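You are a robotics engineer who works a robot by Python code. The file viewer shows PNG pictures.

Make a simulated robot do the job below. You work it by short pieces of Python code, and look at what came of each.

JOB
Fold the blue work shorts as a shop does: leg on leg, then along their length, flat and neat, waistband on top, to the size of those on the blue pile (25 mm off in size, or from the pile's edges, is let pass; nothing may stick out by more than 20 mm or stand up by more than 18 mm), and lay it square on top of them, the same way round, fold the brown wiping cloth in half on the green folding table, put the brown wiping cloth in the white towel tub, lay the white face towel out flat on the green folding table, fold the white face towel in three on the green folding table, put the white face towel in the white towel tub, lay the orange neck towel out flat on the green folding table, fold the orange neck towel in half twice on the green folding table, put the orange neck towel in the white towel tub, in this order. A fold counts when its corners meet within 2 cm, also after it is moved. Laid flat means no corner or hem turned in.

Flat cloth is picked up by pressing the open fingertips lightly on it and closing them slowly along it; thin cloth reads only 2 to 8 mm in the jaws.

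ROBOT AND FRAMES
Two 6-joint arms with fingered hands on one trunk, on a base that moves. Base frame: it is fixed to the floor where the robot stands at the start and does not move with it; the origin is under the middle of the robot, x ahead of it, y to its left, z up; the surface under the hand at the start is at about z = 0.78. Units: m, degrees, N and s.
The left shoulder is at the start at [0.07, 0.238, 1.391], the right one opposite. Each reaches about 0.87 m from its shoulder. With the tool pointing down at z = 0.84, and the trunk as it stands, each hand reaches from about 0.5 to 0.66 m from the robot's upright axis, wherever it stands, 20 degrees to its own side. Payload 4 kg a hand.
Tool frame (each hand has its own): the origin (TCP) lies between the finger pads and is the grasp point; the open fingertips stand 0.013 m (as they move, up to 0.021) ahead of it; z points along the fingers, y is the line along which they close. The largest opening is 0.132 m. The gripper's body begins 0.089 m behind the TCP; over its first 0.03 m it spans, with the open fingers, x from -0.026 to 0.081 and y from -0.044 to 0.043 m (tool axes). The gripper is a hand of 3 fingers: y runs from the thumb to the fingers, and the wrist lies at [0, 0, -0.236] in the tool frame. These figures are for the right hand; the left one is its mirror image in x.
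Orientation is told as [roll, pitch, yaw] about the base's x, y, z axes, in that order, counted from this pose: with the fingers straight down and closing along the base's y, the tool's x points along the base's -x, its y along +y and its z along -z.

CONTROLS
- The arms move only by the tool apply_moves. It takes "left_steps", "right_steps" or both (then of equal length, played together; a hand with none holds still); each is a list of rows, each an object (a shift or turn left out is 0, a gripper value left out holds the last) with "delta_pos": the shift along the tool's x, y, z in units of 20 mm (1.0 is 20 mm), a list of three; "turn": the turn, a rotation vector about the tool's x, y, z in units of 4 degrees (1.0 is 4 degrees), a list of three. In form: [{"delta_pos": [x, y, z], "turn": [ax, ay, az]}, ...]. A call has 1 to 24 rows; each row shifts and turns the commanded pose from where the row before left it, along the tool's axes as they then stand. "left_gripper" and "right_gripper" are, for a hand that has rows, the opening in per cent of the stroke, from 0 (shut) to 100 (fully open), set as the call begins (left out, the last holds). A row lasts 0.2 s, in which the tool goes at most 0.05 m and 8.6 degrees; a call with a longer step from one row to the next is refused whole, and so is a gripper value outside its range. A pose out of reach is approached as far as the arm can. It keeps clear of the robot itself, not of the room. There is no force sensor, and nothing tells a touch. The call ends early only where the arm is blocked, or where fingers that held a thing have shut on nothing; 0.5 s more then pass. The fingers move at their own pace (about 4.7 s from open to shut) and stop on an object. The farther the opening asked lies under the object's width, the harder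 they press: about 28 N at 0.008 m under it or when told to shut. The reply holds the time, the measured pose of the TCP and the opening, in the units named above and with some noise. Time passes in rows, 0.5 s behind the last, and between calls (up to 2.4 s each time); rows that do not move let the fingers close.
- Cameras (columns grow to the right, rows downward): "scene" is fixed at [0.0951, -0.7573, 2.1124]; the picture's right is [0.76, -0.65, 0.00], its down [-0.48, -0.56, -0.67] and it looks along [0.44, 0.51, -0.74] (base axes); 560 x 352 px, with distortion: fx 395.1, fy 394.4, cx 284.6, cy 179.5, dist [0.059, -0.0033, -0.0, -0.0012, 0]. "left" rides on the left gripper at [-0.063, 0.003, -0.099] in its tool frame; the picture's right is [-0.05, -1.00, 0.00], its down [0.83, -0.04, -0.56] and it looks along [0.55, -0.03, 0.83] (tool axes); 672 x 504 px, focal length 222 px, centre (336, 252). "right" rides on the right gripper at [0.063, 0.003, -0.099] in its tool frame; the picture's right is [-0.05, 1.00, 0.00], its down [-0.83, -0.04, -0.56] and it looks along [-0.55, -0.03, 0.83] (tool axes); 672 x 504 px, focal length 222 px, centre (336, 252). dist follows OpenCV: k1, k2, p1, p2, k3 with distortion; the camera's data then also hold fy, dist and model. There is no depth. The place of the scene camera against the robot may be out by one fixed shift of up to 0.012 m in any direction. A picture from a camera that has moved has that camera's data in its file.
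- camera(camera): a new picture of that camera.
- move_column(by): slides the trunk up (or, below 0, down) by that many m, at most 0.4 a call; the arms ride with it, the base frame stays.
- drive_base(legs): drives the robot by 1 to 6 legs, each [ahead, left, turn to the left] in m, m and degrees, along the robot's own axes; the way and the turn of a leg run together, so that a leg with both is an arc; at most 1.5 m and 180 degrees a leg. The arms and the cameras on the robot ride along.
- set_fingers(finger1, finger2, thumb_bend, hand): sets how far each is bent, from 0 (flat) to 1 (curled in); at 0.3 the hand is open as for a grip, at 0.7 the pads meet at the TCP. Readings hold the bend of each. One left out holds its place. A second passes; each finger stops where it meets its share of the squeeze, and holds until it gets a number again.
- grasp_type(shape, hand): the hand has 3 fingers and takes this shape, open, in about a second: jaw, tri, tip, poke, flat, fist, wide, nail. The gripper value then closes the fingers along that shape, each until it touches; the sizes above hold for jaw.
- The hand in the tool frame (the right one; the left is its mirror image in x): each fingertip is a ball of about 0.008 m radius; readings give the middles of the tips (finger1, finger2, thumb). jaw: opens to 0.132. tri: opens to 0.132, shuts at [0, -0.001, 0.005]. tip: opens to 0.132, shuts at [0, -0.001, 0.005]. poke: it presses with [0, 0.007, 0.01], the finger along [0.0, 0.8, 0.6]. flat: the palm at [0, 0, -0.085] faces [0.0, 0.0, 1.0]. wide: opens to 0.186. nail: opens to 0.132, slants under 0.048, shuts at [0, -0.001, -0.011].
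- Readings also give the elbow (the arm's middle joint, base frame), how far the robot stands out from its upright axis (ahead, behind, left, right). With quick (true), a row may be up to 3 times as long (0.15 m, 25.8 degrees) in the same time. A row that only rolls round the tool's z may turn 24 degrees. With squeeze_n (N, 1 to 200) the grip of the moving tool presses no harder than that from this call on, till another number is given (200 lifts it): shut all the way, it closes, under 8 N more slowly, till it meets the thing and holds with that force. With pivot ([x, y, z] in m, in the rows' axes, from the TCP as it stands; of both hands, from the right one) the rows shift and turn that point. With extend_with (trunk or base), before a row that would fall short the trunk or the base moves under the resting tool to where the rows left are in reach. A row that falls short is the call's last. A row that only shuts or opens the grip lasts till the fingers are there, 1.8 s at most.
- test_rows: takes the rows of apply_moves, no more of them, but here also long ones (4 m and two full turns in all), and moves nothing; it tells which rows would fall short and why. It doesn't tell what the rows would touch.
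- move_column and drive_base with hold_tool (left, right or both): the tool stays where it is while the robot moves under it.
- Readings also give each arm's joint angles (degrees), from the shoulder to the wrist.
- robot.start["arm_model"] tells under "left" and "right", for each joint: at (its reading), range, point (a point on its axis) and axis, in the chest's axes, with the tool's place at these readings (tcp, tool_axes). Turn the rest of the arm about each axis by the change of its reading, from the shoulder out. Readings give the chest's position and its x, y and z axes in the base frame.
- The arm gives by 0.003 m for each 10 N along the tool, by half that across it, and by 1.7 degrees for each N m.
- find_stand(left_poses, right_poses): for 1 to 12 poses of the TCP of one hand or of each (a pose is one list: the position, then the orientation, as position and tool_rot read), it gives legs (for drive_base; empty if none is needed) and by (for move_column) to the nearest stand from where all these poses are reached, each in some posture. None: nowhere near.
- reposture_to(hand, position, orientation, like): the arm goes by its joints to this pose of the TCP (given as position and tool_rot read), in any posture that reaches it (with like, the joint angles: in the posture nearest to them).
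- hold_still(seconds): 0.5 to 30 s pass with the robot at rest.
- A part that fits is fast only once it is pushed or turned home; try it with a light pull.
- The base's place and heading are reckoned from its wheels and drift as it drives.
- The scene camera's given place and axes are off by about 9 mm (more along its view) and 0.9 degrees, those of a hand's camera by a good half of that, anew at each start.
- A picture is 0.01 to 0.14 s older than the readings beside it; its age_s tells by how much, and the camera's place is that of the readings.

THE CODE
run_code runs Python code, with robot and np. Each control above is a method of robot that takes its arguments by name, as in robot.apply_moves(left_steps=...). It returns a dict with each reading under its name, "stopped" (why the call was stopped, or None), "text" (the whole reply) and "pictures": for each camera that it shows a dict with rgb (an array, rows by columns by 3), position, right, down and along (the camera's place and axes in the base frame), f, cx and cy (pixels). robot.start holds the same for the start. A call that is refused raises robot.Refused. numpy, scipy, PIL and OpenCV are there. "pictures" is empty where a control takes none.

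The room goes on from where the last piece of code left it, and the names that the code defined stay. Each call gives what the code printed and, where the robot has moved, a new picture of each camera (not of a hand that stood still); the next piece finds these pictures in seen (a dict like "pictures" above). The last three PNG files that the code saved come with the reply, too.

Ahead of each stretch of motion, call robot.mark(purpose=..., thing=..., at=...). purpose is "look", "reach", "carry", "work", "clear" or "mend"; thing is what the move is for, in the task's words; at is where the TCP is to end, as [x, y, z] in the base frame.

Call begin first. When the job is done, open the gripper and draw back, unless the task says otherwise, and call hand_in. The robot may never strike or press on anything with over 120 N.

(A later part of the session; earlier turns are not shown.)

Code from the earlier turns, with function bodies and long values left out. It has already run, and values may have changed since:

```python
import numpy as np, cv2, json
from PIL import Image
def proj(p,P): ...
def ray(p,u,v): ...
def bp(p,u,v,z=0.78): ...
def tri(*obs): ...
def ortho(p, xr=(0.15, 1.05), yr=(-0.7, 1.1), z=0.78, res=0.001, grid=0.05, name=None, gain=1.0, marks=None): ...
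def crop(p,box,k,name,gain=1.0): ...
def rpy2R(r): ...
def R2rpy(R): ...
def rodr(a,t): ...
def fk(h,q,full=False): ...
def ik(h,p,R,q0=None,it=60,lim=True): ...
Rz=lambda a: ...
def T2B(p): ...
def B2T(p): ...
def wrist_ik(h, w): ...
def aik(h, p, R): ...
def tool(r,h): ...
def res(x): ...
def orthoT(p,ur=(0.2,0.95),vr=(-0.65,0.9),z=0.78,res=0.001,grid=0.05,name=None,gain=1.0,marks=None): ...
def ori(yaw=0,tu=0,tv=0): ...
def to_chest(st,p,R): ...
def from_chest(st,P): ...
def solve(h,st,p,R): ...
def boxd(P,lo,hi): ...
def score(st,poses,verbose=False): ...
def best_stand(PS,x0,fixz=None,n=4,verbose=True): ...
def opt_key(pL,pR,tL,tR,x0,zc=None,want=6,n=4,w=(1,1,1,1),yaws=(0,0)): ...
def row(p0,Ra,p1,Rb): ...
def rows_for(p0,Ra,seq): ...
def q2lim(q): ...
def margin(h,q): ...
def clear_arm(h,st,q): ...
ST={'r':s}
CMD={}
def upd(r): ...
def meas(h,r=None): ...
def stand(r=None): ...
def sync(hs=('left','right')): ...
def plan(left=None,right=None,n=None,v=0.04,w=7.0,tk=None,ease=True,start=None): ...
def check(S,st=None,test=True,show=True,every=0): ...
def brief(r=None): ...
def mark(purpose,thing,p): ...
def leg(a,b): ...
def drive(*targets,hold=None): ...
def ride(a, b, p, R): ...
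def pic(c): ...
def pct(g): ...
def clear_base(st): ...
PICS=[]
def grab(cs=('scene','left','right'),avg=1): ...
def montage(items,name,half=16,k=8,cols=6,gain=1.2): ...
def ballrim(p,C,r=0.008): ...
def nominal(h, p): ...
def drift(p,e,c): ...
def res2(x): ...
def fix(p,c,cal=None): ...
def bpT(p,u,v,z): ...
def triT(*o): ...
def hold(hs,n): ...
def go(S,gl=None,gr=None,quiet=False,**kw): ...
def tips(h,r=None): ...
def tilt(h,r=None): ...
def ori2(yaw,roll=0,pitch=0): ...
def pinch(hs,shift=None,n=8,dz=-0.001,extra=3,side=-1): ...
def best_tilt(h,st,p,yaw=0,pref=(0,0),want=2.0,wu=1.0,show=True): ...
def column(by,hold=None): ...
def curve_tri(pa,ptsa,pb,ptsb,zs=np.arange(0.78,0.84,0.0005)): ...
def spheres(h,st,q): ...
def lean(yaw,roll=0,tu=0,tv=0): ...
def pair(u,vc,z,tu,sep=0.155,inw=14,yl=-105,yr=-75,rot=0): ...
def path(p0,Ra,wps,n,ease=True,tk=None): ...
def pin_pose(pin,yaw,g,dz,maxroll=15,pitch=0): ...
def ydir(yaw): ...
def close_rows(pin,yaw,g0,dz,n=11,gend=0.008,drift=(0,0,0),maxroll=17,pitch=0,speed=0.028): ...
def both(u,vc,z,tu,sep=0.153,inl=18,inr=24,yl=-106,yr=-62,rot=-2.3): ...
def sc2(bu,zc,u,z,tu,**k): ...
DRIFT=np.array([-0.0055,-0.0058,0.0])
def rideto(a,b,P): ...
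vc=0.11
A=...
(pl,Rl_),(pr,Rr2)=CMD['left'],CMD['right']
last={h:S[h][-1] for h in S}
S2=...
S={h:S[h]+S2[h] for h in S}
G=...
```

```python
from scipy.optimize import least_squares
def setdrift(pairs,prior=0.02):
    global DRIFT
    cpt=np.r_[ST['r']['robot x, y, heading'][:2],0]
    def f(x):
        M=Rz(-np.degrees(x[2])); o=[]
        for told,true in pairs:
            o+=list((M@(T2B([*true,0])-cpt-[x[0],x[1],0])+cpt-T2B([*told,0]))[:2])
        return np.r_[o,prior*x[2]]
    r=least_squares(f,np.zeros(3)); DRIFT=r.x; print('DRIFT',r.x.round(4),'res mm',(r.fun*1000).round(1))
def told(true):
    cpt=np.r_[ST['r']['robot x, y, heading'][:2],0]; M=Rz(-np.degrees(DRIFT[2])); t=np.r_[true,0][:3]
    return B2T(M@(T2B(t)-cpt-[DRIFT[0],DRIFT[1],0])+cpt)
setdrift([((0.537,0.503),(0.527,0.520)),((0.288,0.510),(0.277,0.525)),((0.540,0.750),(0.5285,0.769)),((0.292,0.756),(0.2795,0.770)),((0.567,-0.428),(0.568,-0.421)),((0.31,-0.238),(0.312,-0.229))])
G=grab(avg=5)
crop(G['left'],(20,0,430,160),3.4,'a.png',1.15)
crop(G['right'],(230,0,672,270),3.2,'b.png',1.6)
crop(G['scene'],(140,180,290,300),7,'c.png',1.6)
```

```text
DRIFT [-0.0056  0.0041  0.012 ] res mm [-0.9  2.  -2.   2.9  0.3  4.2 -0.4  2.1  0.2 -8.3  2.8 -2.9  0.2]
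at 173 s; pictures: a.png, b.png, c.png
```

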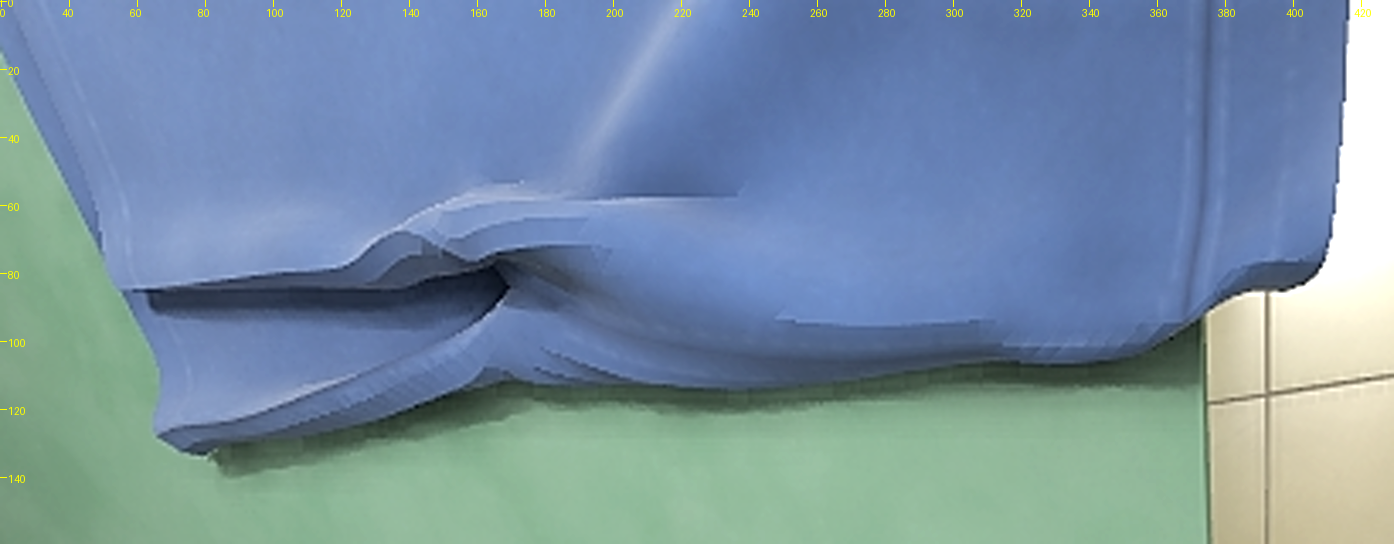

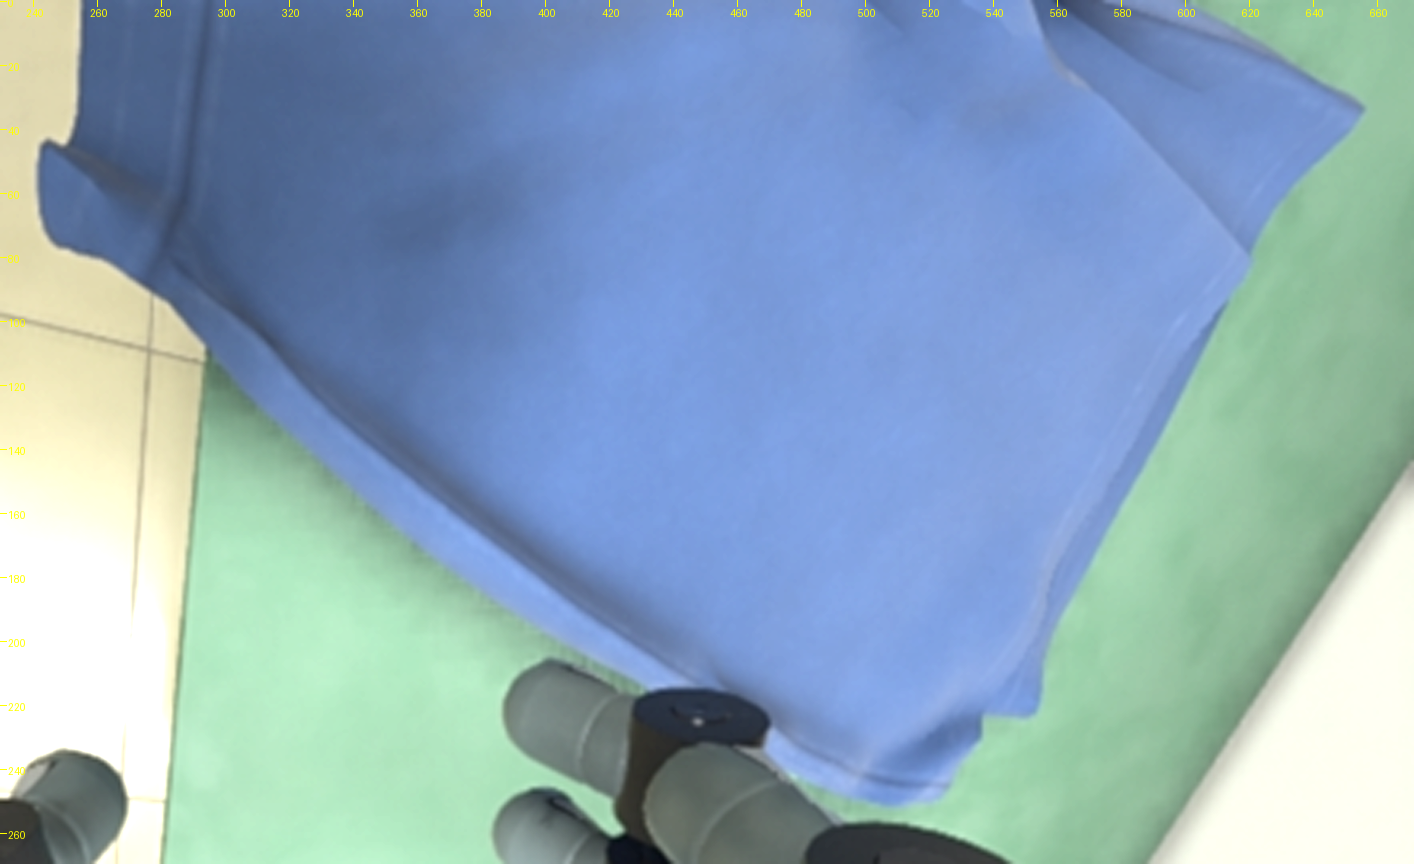

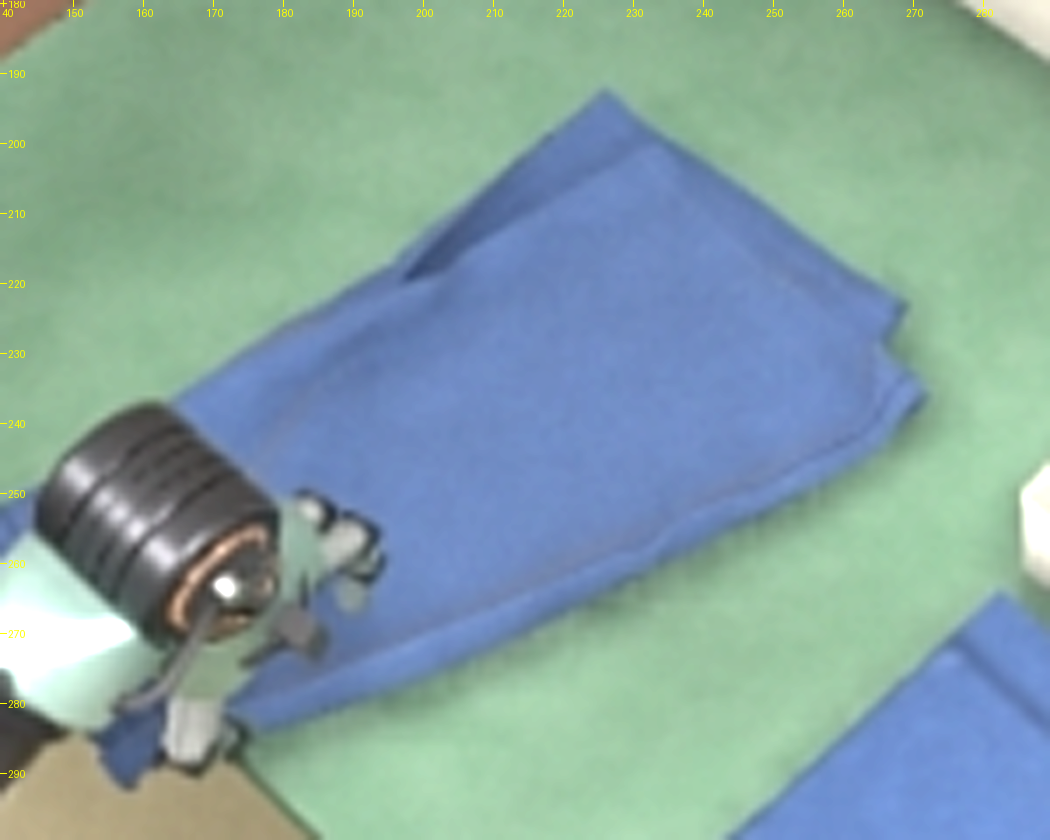

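```python
L,Rc_,Sc=G['left'],G['right'],G['scene']
print('low inner',triT((L,66,127),(Rc_,655.5,33)),triT((L,66,127),(Sc,226,192.3)))
print('up inner',triT((L,55,85),(Rc_,620,79)),triT((L,55,85),(Sc,232,200)))
print('crotch hollow',triT((L,168,82),(Sc,197,219)))
print('low outer',triT((Rc_,553,223),(Sc,269,222.5)))
print('up outer',triT((Rc_,524,247),(Sc,272,236)))
print('up inner edge',curve_tri(L,[(80,82.5),(100,80),(122,77),(135,68),(150,60),(165,55)],Rc_,[(620,79),(600,57),(580,36),(566,24),(558,15),(552,0)],zs=np.arange(0.78,0.85,0.0005)))
print('waist R',triT((Rc_,246,75),(Sc,158,292)))
for uv in [(410,70),(413,40),(415,5),(402,83),(373,92)]: print(uv,bpT(L,*uv,0.79).round(3))
for uv in [(254,10),(252,40),(243,45),(243,70),(294,110)]: print(uv,bpT(Rc_,*uv,0.79).round(3))
p=fix(PICS[1][1]['scene'],'scene') if 'scene' in PICS[1][1] else None
print([(i,t,list(o)) for i,(t,o) in enumerate(PICS)][:20])
```

```text
low inner (array([0.6817, 0.1801, 0.8039]), array([0.0011, 0.0011])) (array([0.6851, 0.179 , 0.8024]), array([0.0009, 0.0009]))
up inner (array([0.6725, 0.1312, 0.7986]), array([0.0016, 0.0016])) (array([0.6743, 0.1301, 0.7981]), array([0.0011, 0.0011]))
crotch hollow (array([0.5004, 0.1576, 0.8003]), array([0.0059, 0.0059]))
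low outer (array([ 0.6945, -0.0688,  0.7938]), array([0.0029, 0.0029]))
up outer (array([ 0.6578, -0.1186,  0.79  ]), array([0.0065, 0.0065]))
up inner edge [[ 0.6265  0.1361  0.801   0.0169]
 [ 0.5882  0.1404  0.804   0.2522]
 [ 0.5498  0.1442  0.8065  0.2644]
 [ 0.519   0.1425  0.813   0.0355]
 [ 0.4855  0.1439  0.8225  0.4026]
 [ 0.4654  0.1431  0.822  16.8608]]
waist R (array([0.2062, 0.0245, 0.7847]), array([0.0002, 0.0002]))
(410, 70) [0.221 0.188 0.79 ]
(413, 40) [0.219 0.165 0.79 ]
(415, 5) [0.218 0.141 0.79 ]
(402, 83) [0.228 0.197 0.79 ]
(373, 92) [0.257 0.2   0.79 ]
(254, 10) [0.212 0.072 0.79 ]
(252, 40) [0.211 0.051 0.79 ]
(243, 45) [0.204 0.045 0.79 ]
(243, 70) [0.204 0.027 0.79 ]
(294, 110) [0.253 0.005 0.79 ]
[(0, 7.7, ['scene', 'left', 'right']), (1, 16.1, ['left']), (2, 20.0, ['left']), (3, 23.1, ['left']), (4, 25.3, ['left']), (5, 27.4, ['left']), (6, 30.2, ['left', 'scene']), (7, 30.2, ['right']), (8, 34.1, ['right']), (9, 36.8, ['right']), (10, 39.4, ['right']), (11, 40.4, ['right']), (12, 43.2, ['scene']), (13, 46.3, ['scene']), (14, 52.3, ['scene']), (15, 57.3, ['scene', 'left', 'right']), (16, 64.3, ['scene', 'left', 'right']), (17, 66.6, ['scene', 'left', 'right']), (18, 68.6, ['scene', 'left', 'right']), (19, 72.1, ['scene', 'left', 'right'])]
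at 173 s; pictures: none, as the robot has not moved
```

```python
ims=[]
for i in(0,15,19,23):
    o=PICS[i][1]; im=o['scene']['rgb'][130:310,110:320]
    im=np.clip(cv2.resize(im,None,fx=3.4,fy=3.4,interpolation=cv2.INTER_CUBIC)*1.5,0,255).astype(np.uint8); cv2.putText(im,str(PICS[i][0]),(5,25),0,0.8,(255,0,0),2); ims.append(im)
Image.fromarray(np.vstack([np.hstack(ims[:2]),np.hstack(ims[2:])])).save('a.png')
Image.fromarray(np.vstack([np.hstack([PICS[0][1]['left']['rgb'],PICS[0][1]['right']['rgb']]),np.hstack([PICS[19][1]['left']['rgb'],PICS[19][1]['right']['rgb']])])).save('b.png')
Image.fromarray(np.vstack([np.hstack([PICS[6][1]['left']['rgb'],PICS[7][1]['right']['rgb']]),np.hstack([PICS[18][1]['left']['rgb'],PICS[18][1]['right']['rgb']])])).save('c.png')
```

```text
at 173 s; pictures: a.png, b.png, c.png
```

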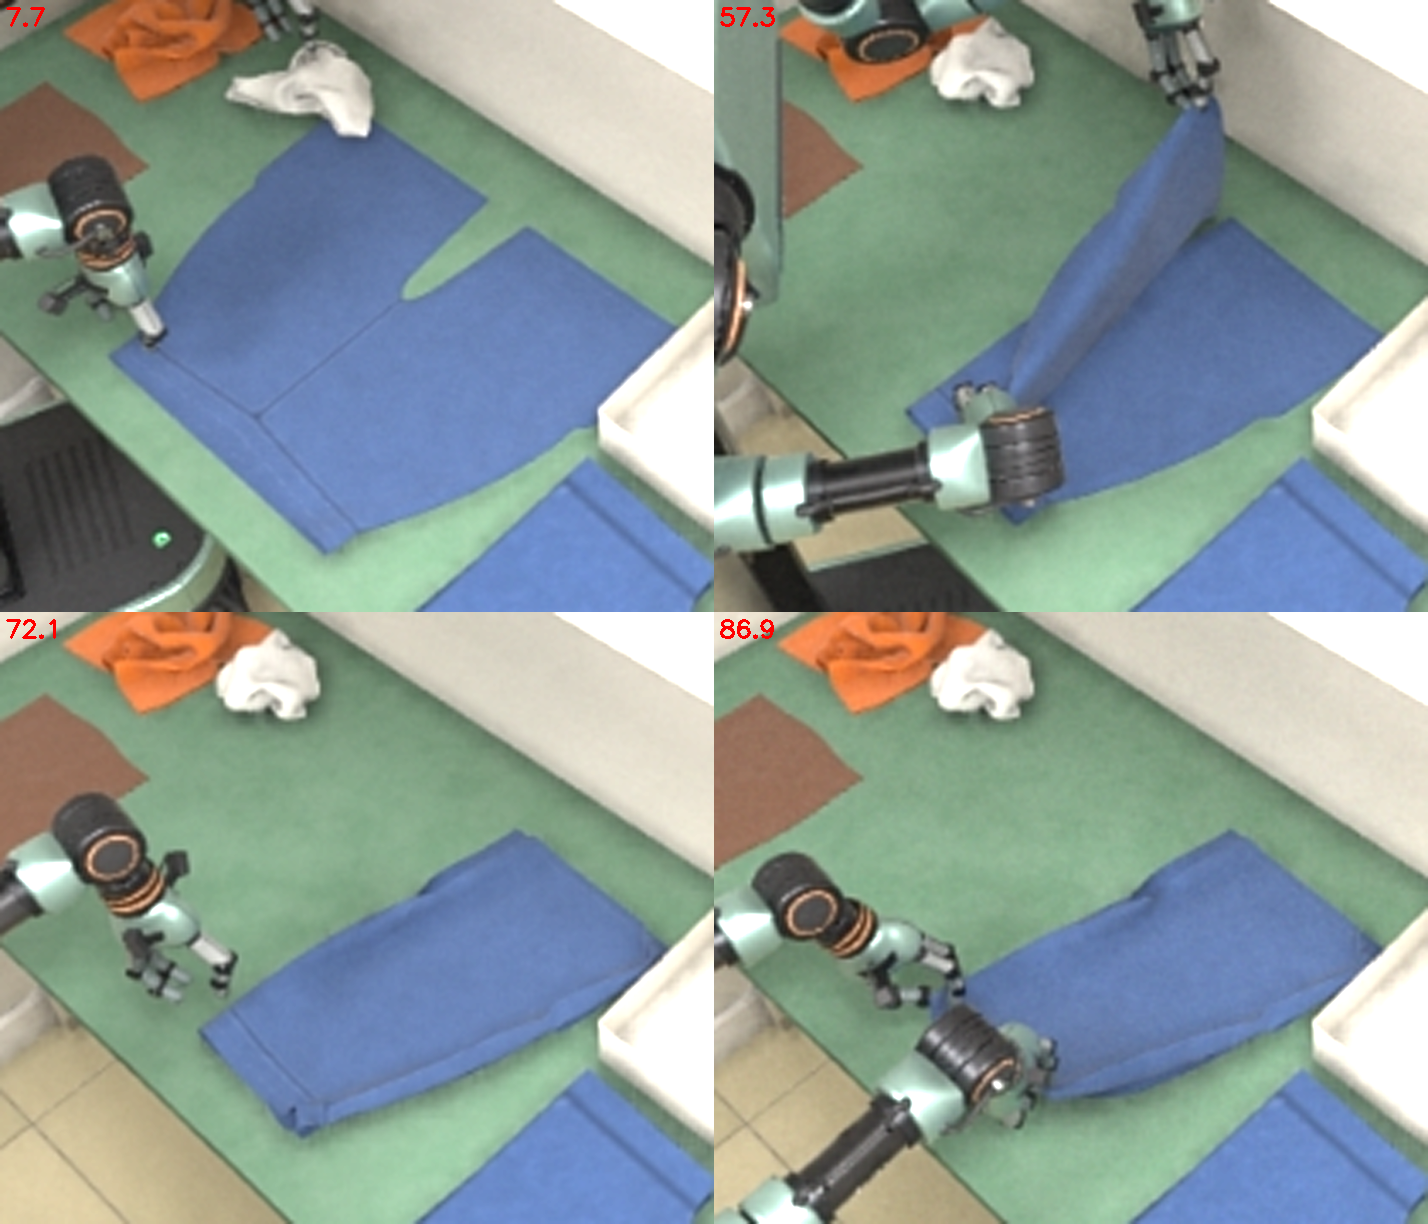

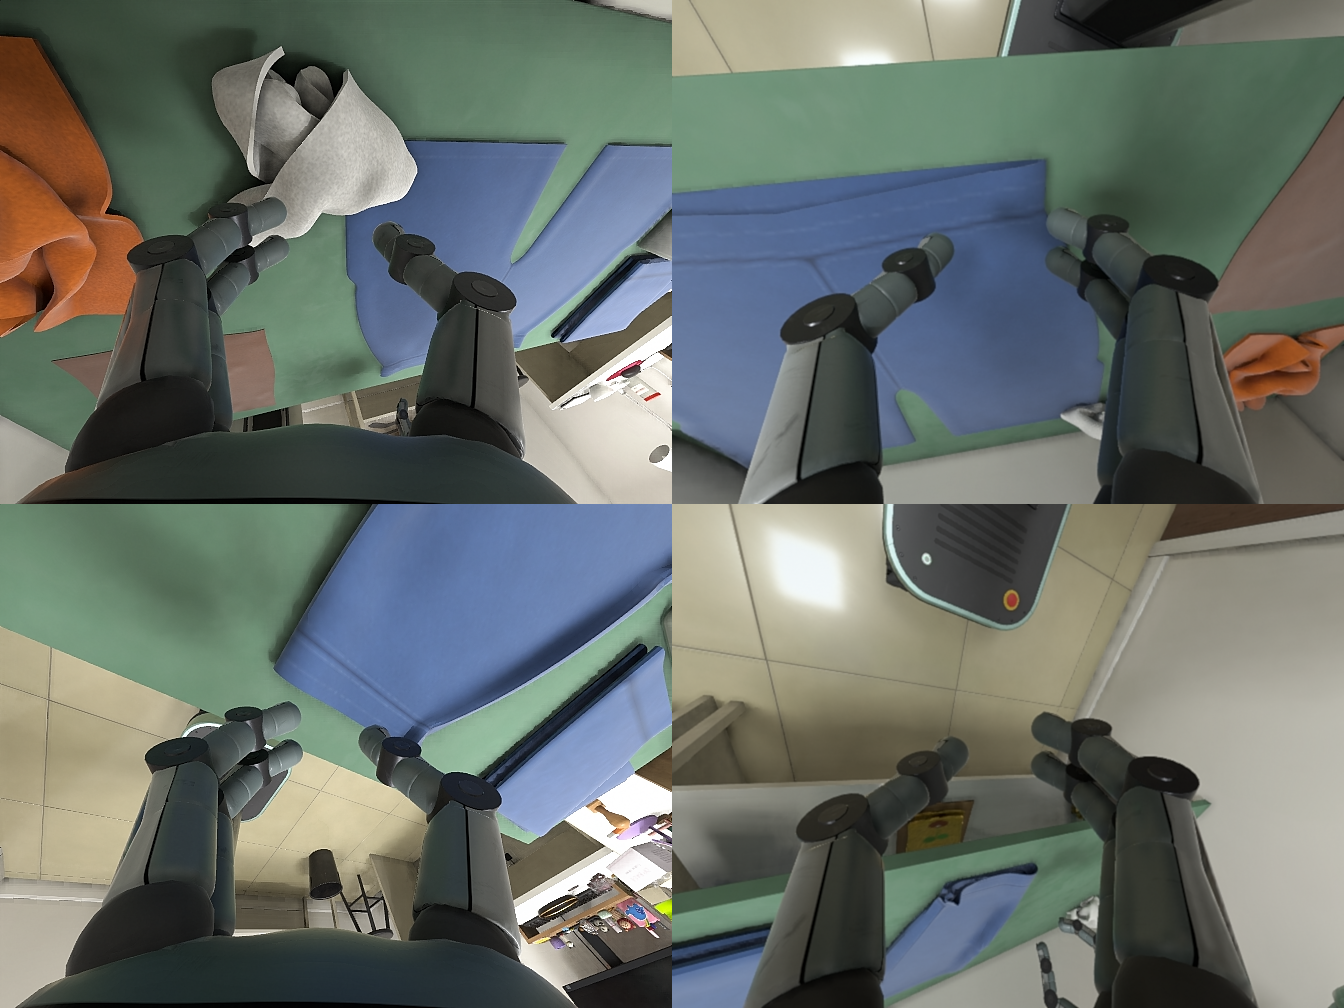

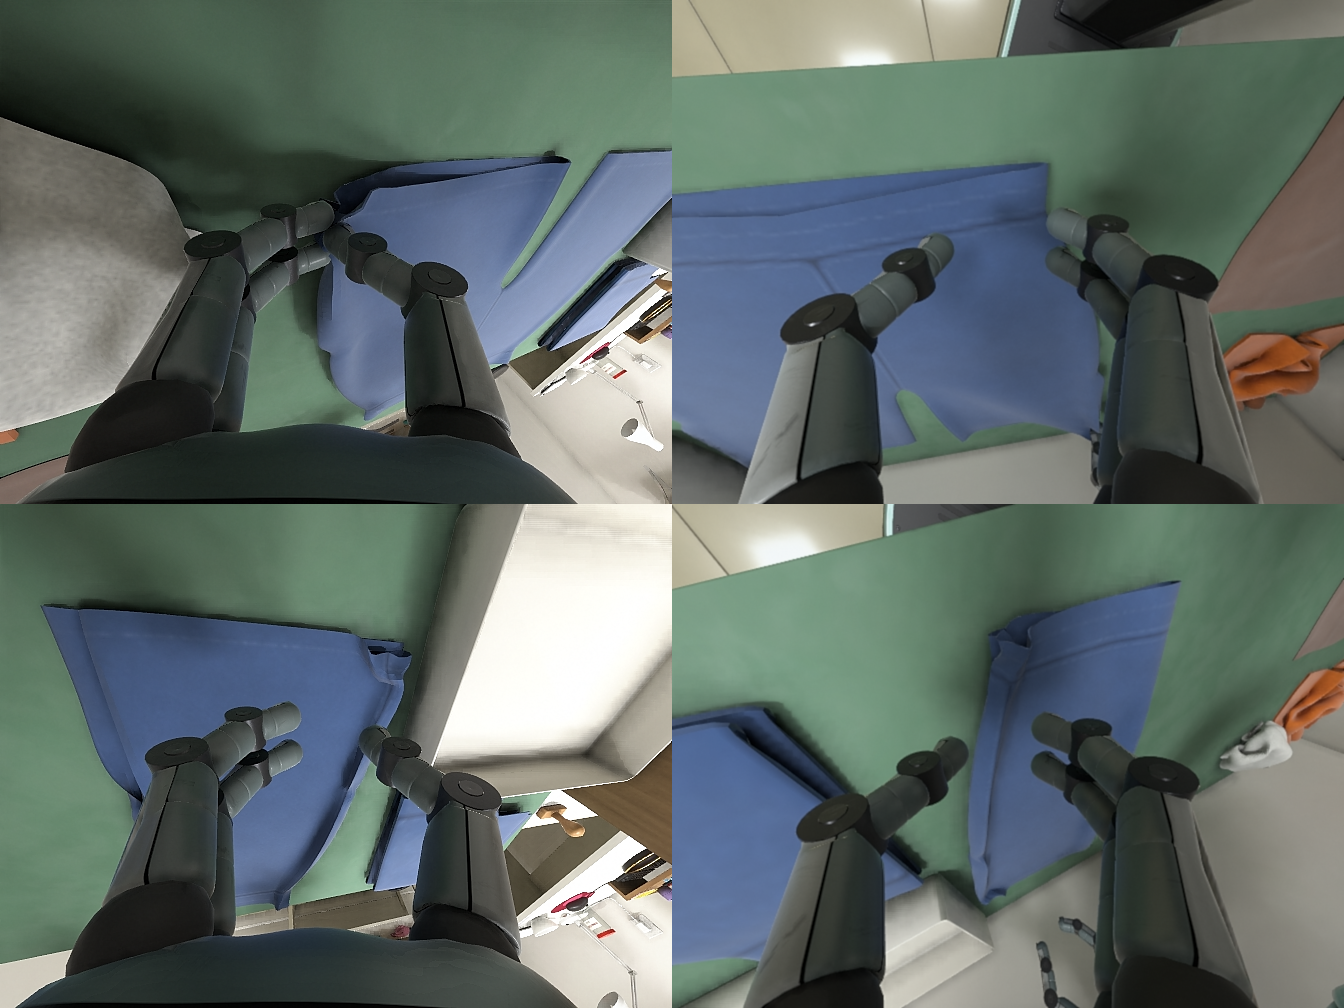

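```python
PS=[{'left':(np.array([0.655,0.125,0.80]),ori(0,0,-5)),'right':(np.array([0.6,-0.15,0.88]),ori(-90,10,0))},
    {'left':(np.array([0.668,0.18,0.80]),ori(0,0,0))},
    {'left':(np.array([0.675,0.16,0.795]),ori(-90,0,-3)),'right':(np.array([0.685,-0.045,0.795]),ori(-90,0,3))},
    {'left':(np.array([0.56,0.16,0.95]),ori(-90,10,-12)),'right':(np.array([0.57,-0.045,0.95]),ori(-90,10,12))}]
st=best_stand(PS,[0.05,0.05,0,1.25],n=3)
for zc in(1.2,1.25,1.3,1.336):
    for bu in(0.03,0.06,0.09,0.12):
        print(zc,bu,[round(score(np.array([bu,0.06,0,zc]),P),1) for P in PS])
```

```text
stand [0.029 0.053 0.289 1.25 ] margin -6.1
  left [ 47. -15.  42.  -5. -89. 101.] {}
  right [  27.   -6.   93.   -6. -110.   -0.] {'tub': 0.072}
  arm-arm 0.167
  base {'col': 0.236, 'wall': 0.536, 'rightleg': 0.322}
  left [ 50. -11.  39.  -7. -89.  98.] {}
  base {'col': 0.236, 'wall': 0.536, 'rightleg': 0.322}
  left [ 54. -11.  30.  -4. -84.   9.] {}
  right [ 63. -11.  13.  -2. -76.  11.] {}
  arm-arm 0.047
  base {'col': 0.236, 'wall': 0.536, 'rightleg': 0.322}
  left [  27.  -18.  104.   -6. -121.    3.] {}
  right [  28.  -18.  102.   -7. -120.    4.] {}
  arm-arm 0.081
  base {'col': 0.236, 'wall': 0.536, 'rightleg': 0.322}
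1.2 0.03 [np.float64(-2.6), np.float64(5.8), np.float64(6.0), np.float64(-13.0)]
1.2 0.06 [np.float64(-5.6), np.float64(2.4), np.float64(2.4), np.float64(-15.5)]
1.2 0.09 [np.float64(-8.2), np.float64(-1.0), np.float64(-1.0), np.float64(-17.1)]
1.2 0.12 [np.float64(-10.8), np.float64(-4.6), np.float64(-4.6), np.float64(-23.8)]
1.25 0.03 [np.float64(2.3), np.float64(6.6), np.float64(2.2), np.float64(-7.3)]
1.25 0.06 [np.float64(-1.7), np.float64(2.9), np.float64(3.2), np.float64(-12.0)]
1.25 0.09 [np.float64(-5.5), np.float64(-0.4), np.float64(-0.3), np.float64(-16.8)]
1.25 0.12 [np.float64(-9.8), np.float64(-4.0), np.float64(-3.9), np.float64(-22.2)]
1.3 0.03 [np.float64(4.6), np.float64(1.0), np.float64(-45.6), np.float64(-7.8)]
1.3 0.06 [np.float64(-0.2), np.float64(4.2), np.float64(4.7), np.float64(-11.2)]
1.3 0.09 [np.float64(-4.0), np.float64(0.7), np.float64(1.0), np.float64(-14.8)]
1.3 0.12 [np.float64(-8.1), np.float64(-2.9), np.float64(-2.7), np.float64(-19.4)]
1.336 0.03 [np.float64(-45.0), np.float64(-45.4), np.float64(-47.2), np.float64(-7.4)]
1.336 0.06 [np.float64(1.6), np.float64(5.8), np.float64(-44.6), np.float64(-9.9)]
1.336 0.09 [np.float64(-2.5), np.float64(1.9), np.float64(2.3), np.float64(-13.0)]
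1.336 0.12 [np.float64(-6.6), np.float64(-1.7), np.float64(-1.4), np.float64(-16.9)]
at 173 s; pictures: none, as the robot has not moved
```

```python
mark('reach','blue work shorts',[0.655,0.13,0.80])
drive([0.035,0.055,0])
G=grab(avg=4)
crop(G['left'],(150,0,560,260),3.2,'a.png',1.15)
crop(G['right'],(60,0,470,260),3.2,'b.png',1.6)
orthoT(G['scene'],(0.15,0.85),(-0.2,0.35),0.785,0.0008,0.05,'c.png',1.4)
```

```text
legs [[0.342, -0.084, 3.7]] took 2.6
left at [0.5902 0.2487 0.9598] off cmd mm [0. 0. 0.] gap 0.0602 bend [0.52, 0.52, 0.52] q [23.0, -1.6, 0.0, 97.4, 9.9, -107.3, -2.2]
right at [ 0.6162 -0.1305  0.9597] off cmd mm [0. 0. 0.] gap 0.0605 bend [0.52, 0.52, 0.52] q [27.6, 1.7, 0.0, 90.1, 15.1, -105.9, -13.4]
stand [0.028 0.059 0.7   1.336] clock 175.5 stopped None
at 175 s; pictures: scene, right, left, a.png, b.png, c.png
```

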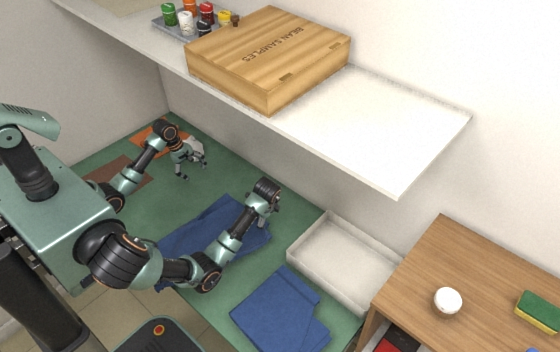

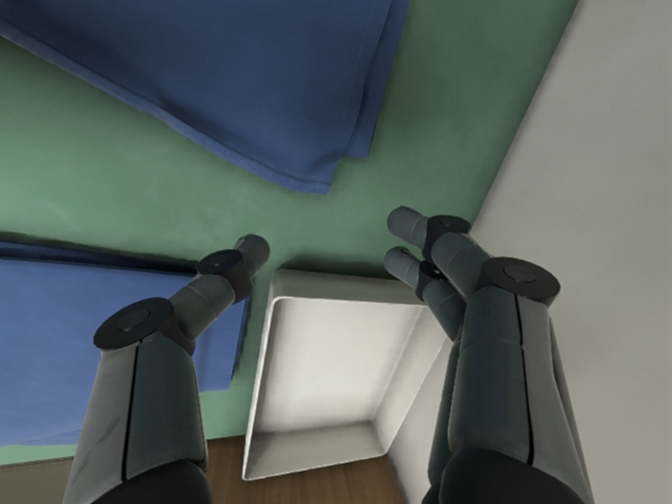

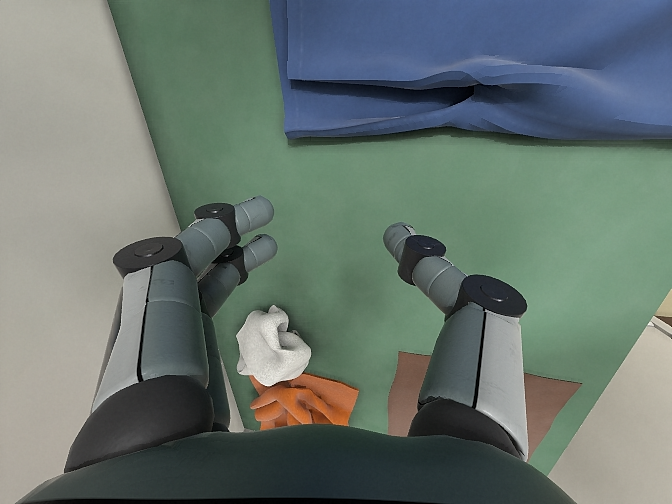

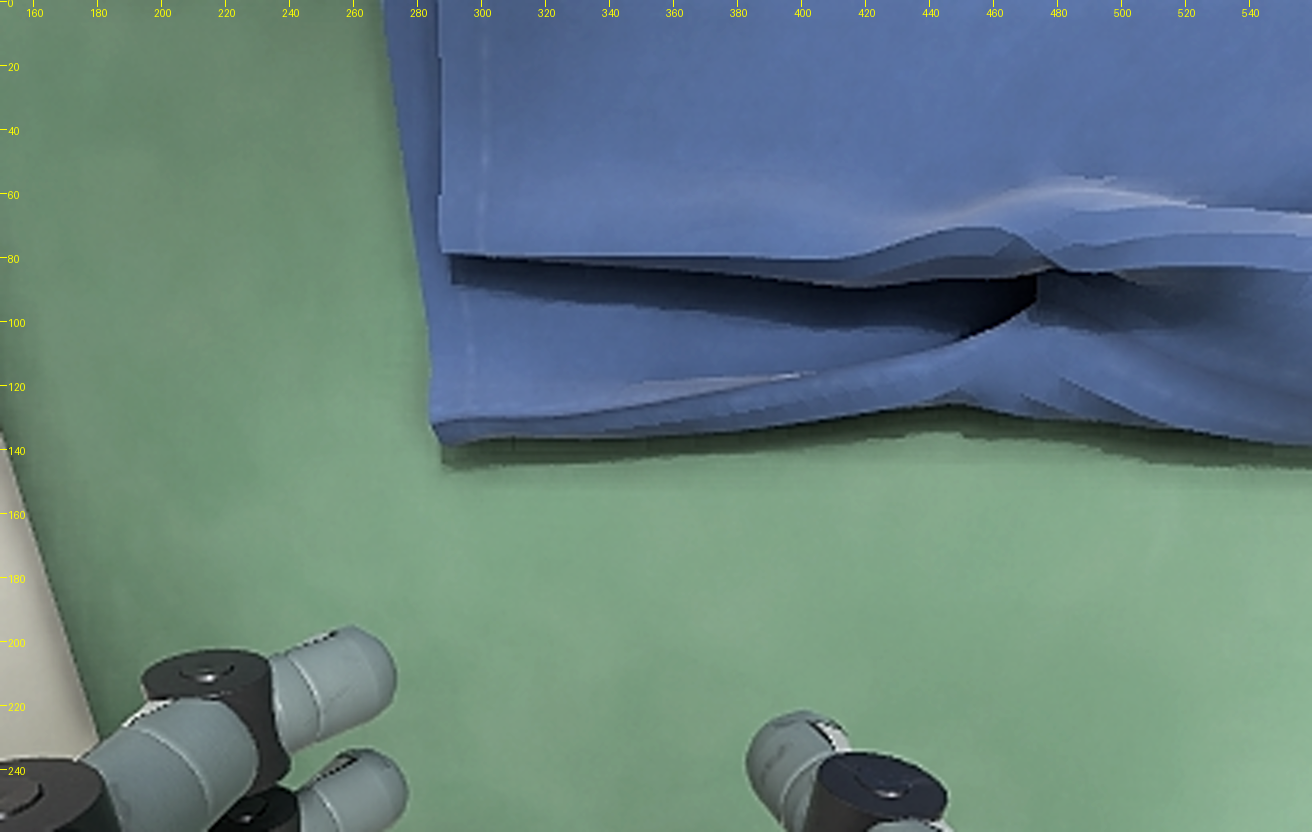

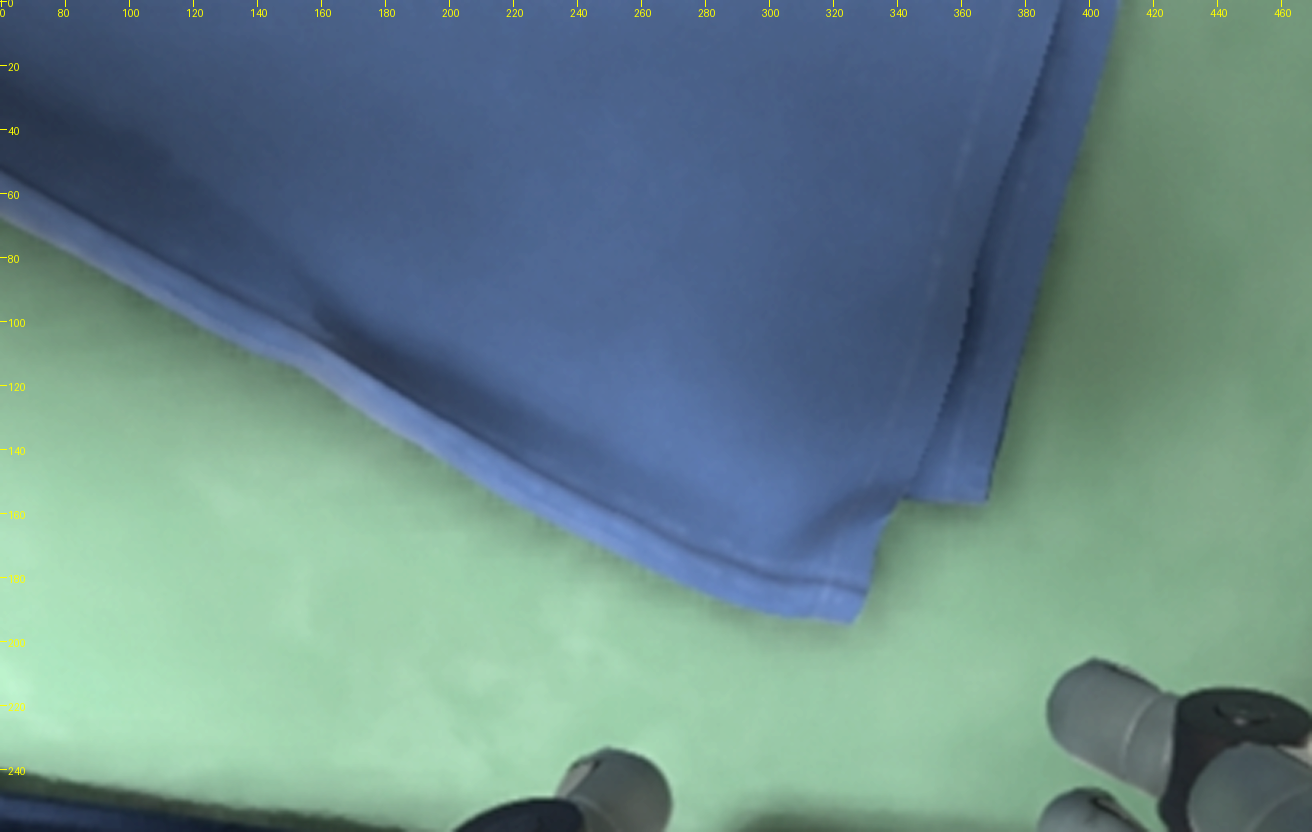

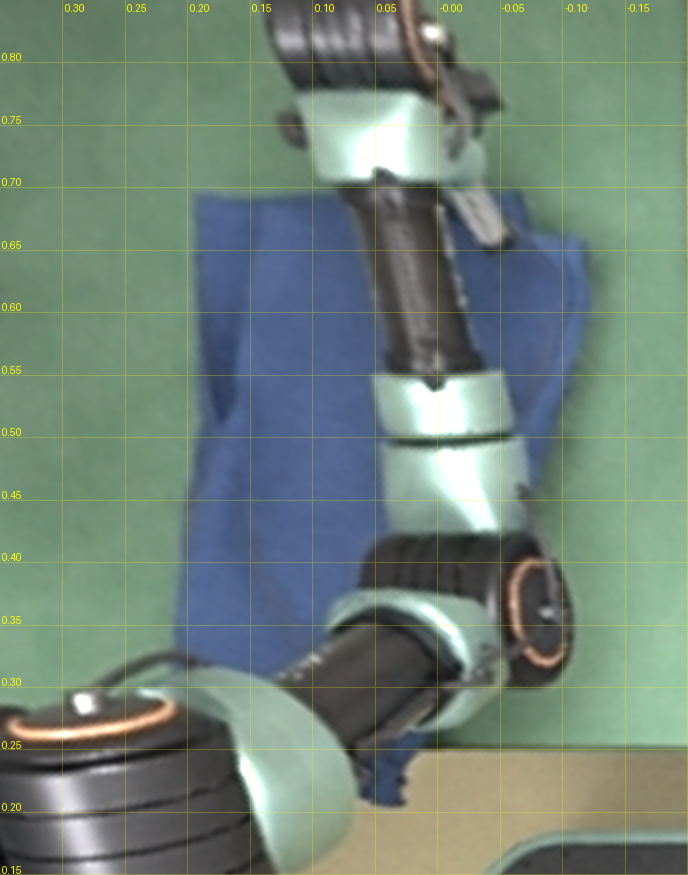

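```python
L2,R2=G['left'],G['right']
print('up inner',triT((L,55,85),(L2,287,78)),triT((L2,287,78),(G['scene'],232,200)))
print('low inner',triT((L,66,127),(L2,284,131)),triT((L2,284,131),(G['scene'],226,192.3)))
print('low outer',triT((Rc_,553,223),(R2,368,156)),triT((G['scene'],269,222.5),(R2,368,156)))
print('up outer',triT((Rc_,524,247),(R2,326,194)),triT((G['scene'],272,236),(R2,326,194)))
print('crotch',triT((L,168,82),(L2,473,93)))
print('side seam',curve_tri(R2,[(70,57),(110,80),(155,106),(200,134),(250,163),(300,180)],Rc_,[(284,82),(311,103),(330,127),(380,166),(430,199),(460,216),(480,235),(500,243),(527,245)]))
for uv in[(287,78),(320,79),(360,80)]: print(bpT(L2,*uv,0.799).round(4))
for uv in[(284,131),(320,129),(360,122)]: print(bpT(L2,*uv,0.802).round(4))
for uv in[(290,89),(320,92),(360,96),(288,146),(340,143)]: print('shadow',bpT(L2,*uv,0.785).round(4))
orthoT(L2,(0.45,0.75),(0.03,0.26),0.795,0.0004,0.02,'a.png',1.15)
```

```text
up inner (array([0.6742, 0.1309, 0.7993]), array([0.0001, 0.0001])) (array([0.6733, 0.1312, 0.8009]), array([0.0002, 0.0002]))
low inner (array([0.6814, 0.1803, 0.8054]), array([0., 0.])) (array([0.6829, 0.1801, 0.8047]), array([0.0011, 0.0011]))
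low outer (array([ 0.6831, -0.0674,  0.8024]), array([0.0016, 0.0016])) (array([ 0.6879, -0.0694,  0.7978]), array([0.0033, 0.0033]))
up outer (array([ 0.6448, -0.1158,  0.8038]), array([0.0045, 0.0045])) (array([ 0.649 , -0.1224,  0.7948]), array([0.0026, 0.0026]))
crotch (array([0.4921, 0.1579, 0.8012]), array([0.0009, 0.0009]))
side seam [[ 0.4433 -0.0651  0.8315  0.1279]
 [ 0.465  -0.0719  0.833   0.1138]
 [ 0.4883 -0.08    0.8245  0.0977]
 [ 0.518  -0.0918  0.8165  0.1593]
 [ 0.5618 -0.1053  0.824   1.4366]
 [ 0.6141 -0.1129  0.788   0.1007]]
[0.6744 0.1306 0.799 ]
[0.6382 0.1348 0.799 ]
[0.5968 0.1393 0.799 ]
[0.6829 0.1799 0.802 ]
[0.6401 0.1802 0.802 ]
[0.596  0.1761 0.802 ]
shadow [0.6779 0.1369 0.785 ]
shadow [0.6429 0.1426 0.785 ]
shadow [0.5985 0.1497 0.785 ]
shadow [0.6875 0.1947 0.785 ]
shadow [0.6216 0.1941 0.785 ]
at 175 s; pictures: a.png
```

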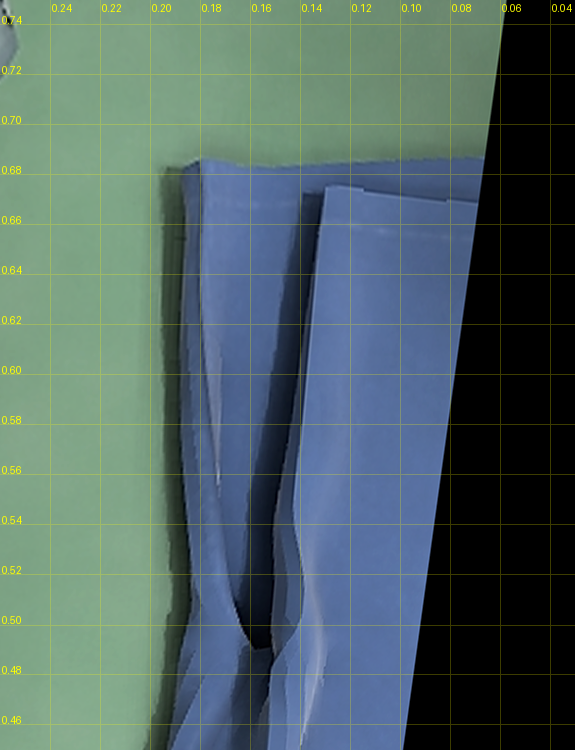

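```python
def by_thumb(T,R,g): return np.asarray(T,float)-R@[0,-(g/2+0.0085),0.004],R
def by_fing(F,R,g): return np.asarray(F,float)-R@[0,g/2+0.0075,0.005],R
mark('reach','blue work shorts',[0.652,0.127,0.805])
column(-0.085)
yaw=6; RA=ori2(yaw,-11); g0=0.036
F0=np.array([0.650,0.154,0.7965]); PA=by_fing(F0,RA,g0); print(PA[0],PA[0]+RA@[0,-(g0/2+0.0085),0.004])
S=plan(left=[(np.array([0.63,0.18,0.87]),ori(-35,5,-12)),(PA[0]+[0,0,0.03],RA),(PA[0]+[0,0,0.008],RA)],w=8.3,v=0.04)
if check(S,every=4):
    r=go(S,gl=pct(g0))
    G=grab(('left','right'),avg=3)
    crop(G['left'],(186,120,486,345),4,'a.png',1.2)
    print(tips('left'))
```

```text
left at [0.5926 0.2478 0.8747] off cmd mm [0. 0. 0.] gap 0.0602 bend [0.52, 0.52, 0.52] q [23.1, -1.7, 0.0, 97.4, 9.9, -107.3, -2.2]
right at [ 0.618  -0.131   0.8741] off cmd mm [0. 0. 0.] gap 0.0605 bend [0.52, 0.52, 0.52] q [27.7, 1.7, 0.0, 90.2, 15.1, -106.0, -13.4]
stand [0.03  0.059 0.7   1.251] clock 177.1 stopped None
[0.65251678 0.13005445 0.80627377] [0.65531567 0.10342478 0.80740369]
0 left [0.594 0.245 0.875] [  24.   -2.   95.    9. -107.    0.]
4 left [0.607 0.224 0.874] [  28.   -6.   89.    5. -107.   19.]
8 left [0.624 0.191 0.871] [  34.   -9.   79.    3. -106.   50.]
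12 left [0.644 0.15  0.862] [  40.  -13.   66.    1. -102.   82.]
16 left [0.653 0.13  0.837] [ 44. -14.  54.   1. -96. 105.]
18 left [0.653 0.13  0.814] [ 44. -14.  50.   1. -92. 105.]
rows 19 tight: {'left j2': (2.327, 14), 'left j5': (7.74, 4)}
every row is in reach
left at [0.6525 0.1307 0.8132] off cmd mm [ 0.   0.7 -1.1] gap 0.0358 bend [0.59, 0.59, 0.59] q [42.8, -13.8, 0.0, 52.7, 0.3, -93.4, 104.3]
right at [ 0.6188 -0.1312  0.873 ] off cmd mm [ 0.8 -0.2 -1.1] gap 0.0605 bend [0.52, 0.52, 0.52] q [27.6, 1.7, 0.0, 90.0, 15.1, -105.8, -13.5]
stand [0.031 0.058 0.7   1.251] clock 181.3 stopped None
[[0.6619 0.1569 0.8035]
 [0.6378 0.1535 0.8037]
 [0.6549 0.1034 0.8144]]
at 181 s; pictures: scene, right, left, a.png
```

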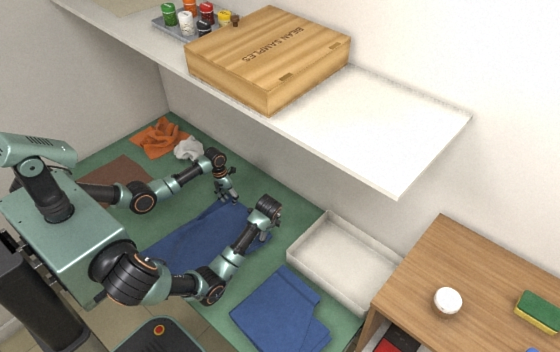

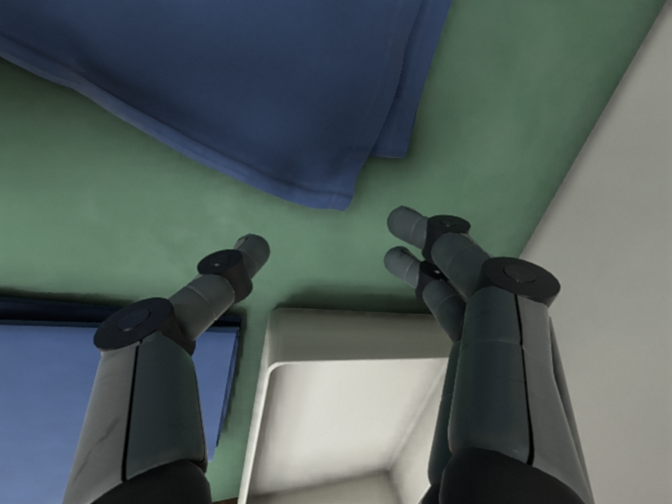

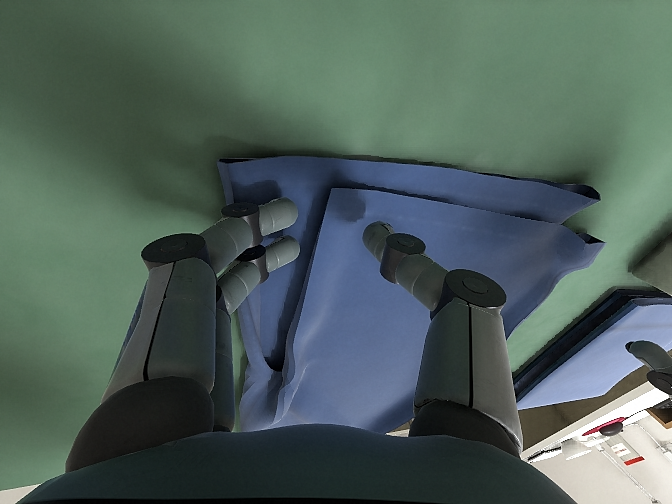

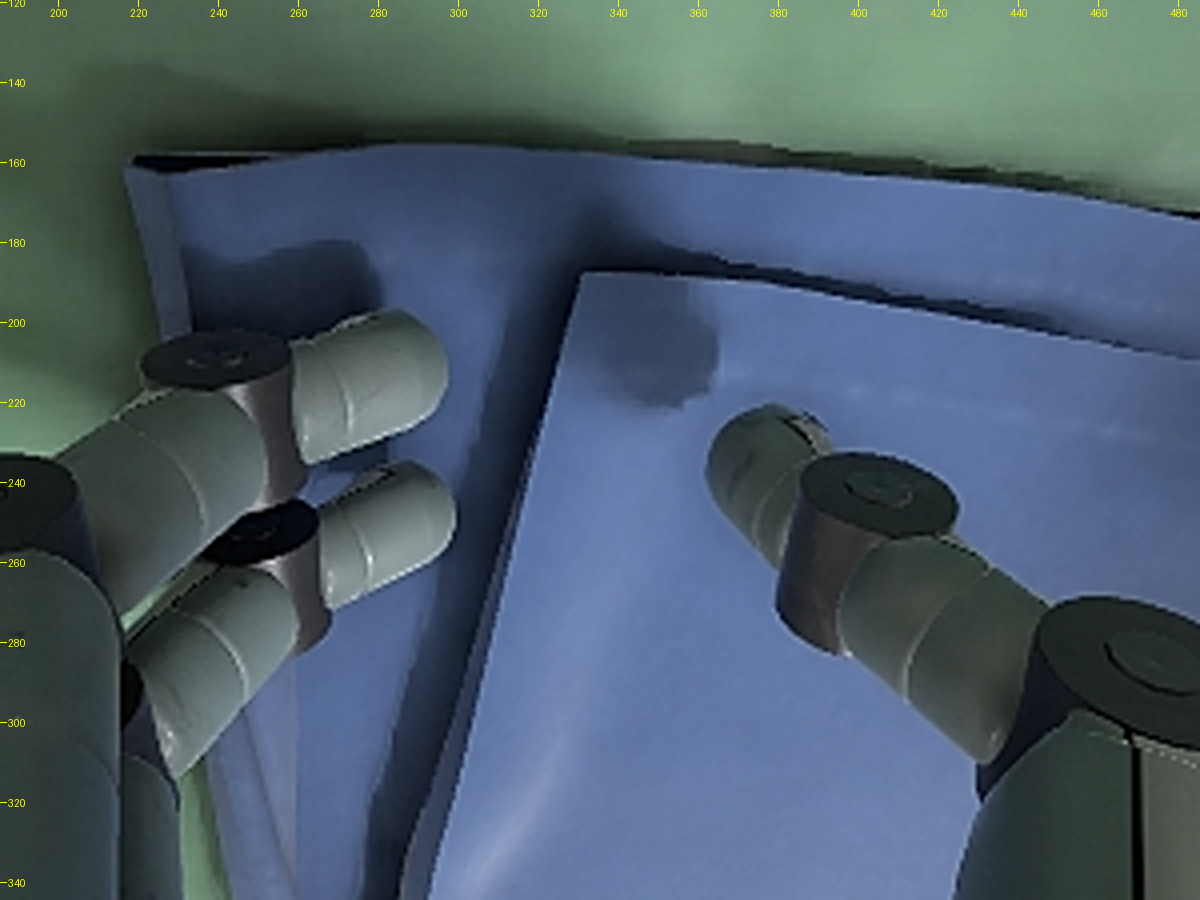

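```python
RA=ori2(-2,-10)
rows=[]
for i in range(2): rows.append(by_fing([0.650,0.153-0.002*i,0.799-0.0035*i],RA,g0))
S={'left':rows}; 
cl=[]
for i in range(9):
    g=max(0.004,g0-0.0056*(i+1)); f=(g0-g)/(g0-0.004)
    cl.append(by_fing([0.650,0.151-0.029*f,0.7955],RA,g))
if check({'left':rows+cl}):
    go(S,quiet=True)
    r=go({'left':cl},gl=0)
    print(tips('left'))
    G=grab(('left',),avg=3); crop(G['left'],(186,120,486,345),4,'a.png',1.2)
```

```text
rows 11 tight: {'left j2': (2.025, 10)}
every row is in reach
left at [0.6493 0.114  0.8012] off cmd mm [-0.4  0.5 -0.9] gap 0.0 bend [0.71, 0.71, 0.7] q [44.6, -15.3, 0.0, 46.9, -0.9, -90.9, 98.2]
right at [ 0.6187 -0.1313  0.873 ] off cmd mm [ 0.7 -0.3 -1.1] gap 0.0605 bend [0.52, 0.52, 0.52] q [27.6, 1.7, 0.0, 90.0, 15.1, -105.8, -13.5]
stand [0.031 0.058 0.7   1.251] clock 185.0 stopped None
[[0.661  0.1163 0.795 ]
 [0.637  0.1159 0.7944]
 [0.6493 0.1044 0.7979]]
at 185 s; pictures: scene, left, a.png
```

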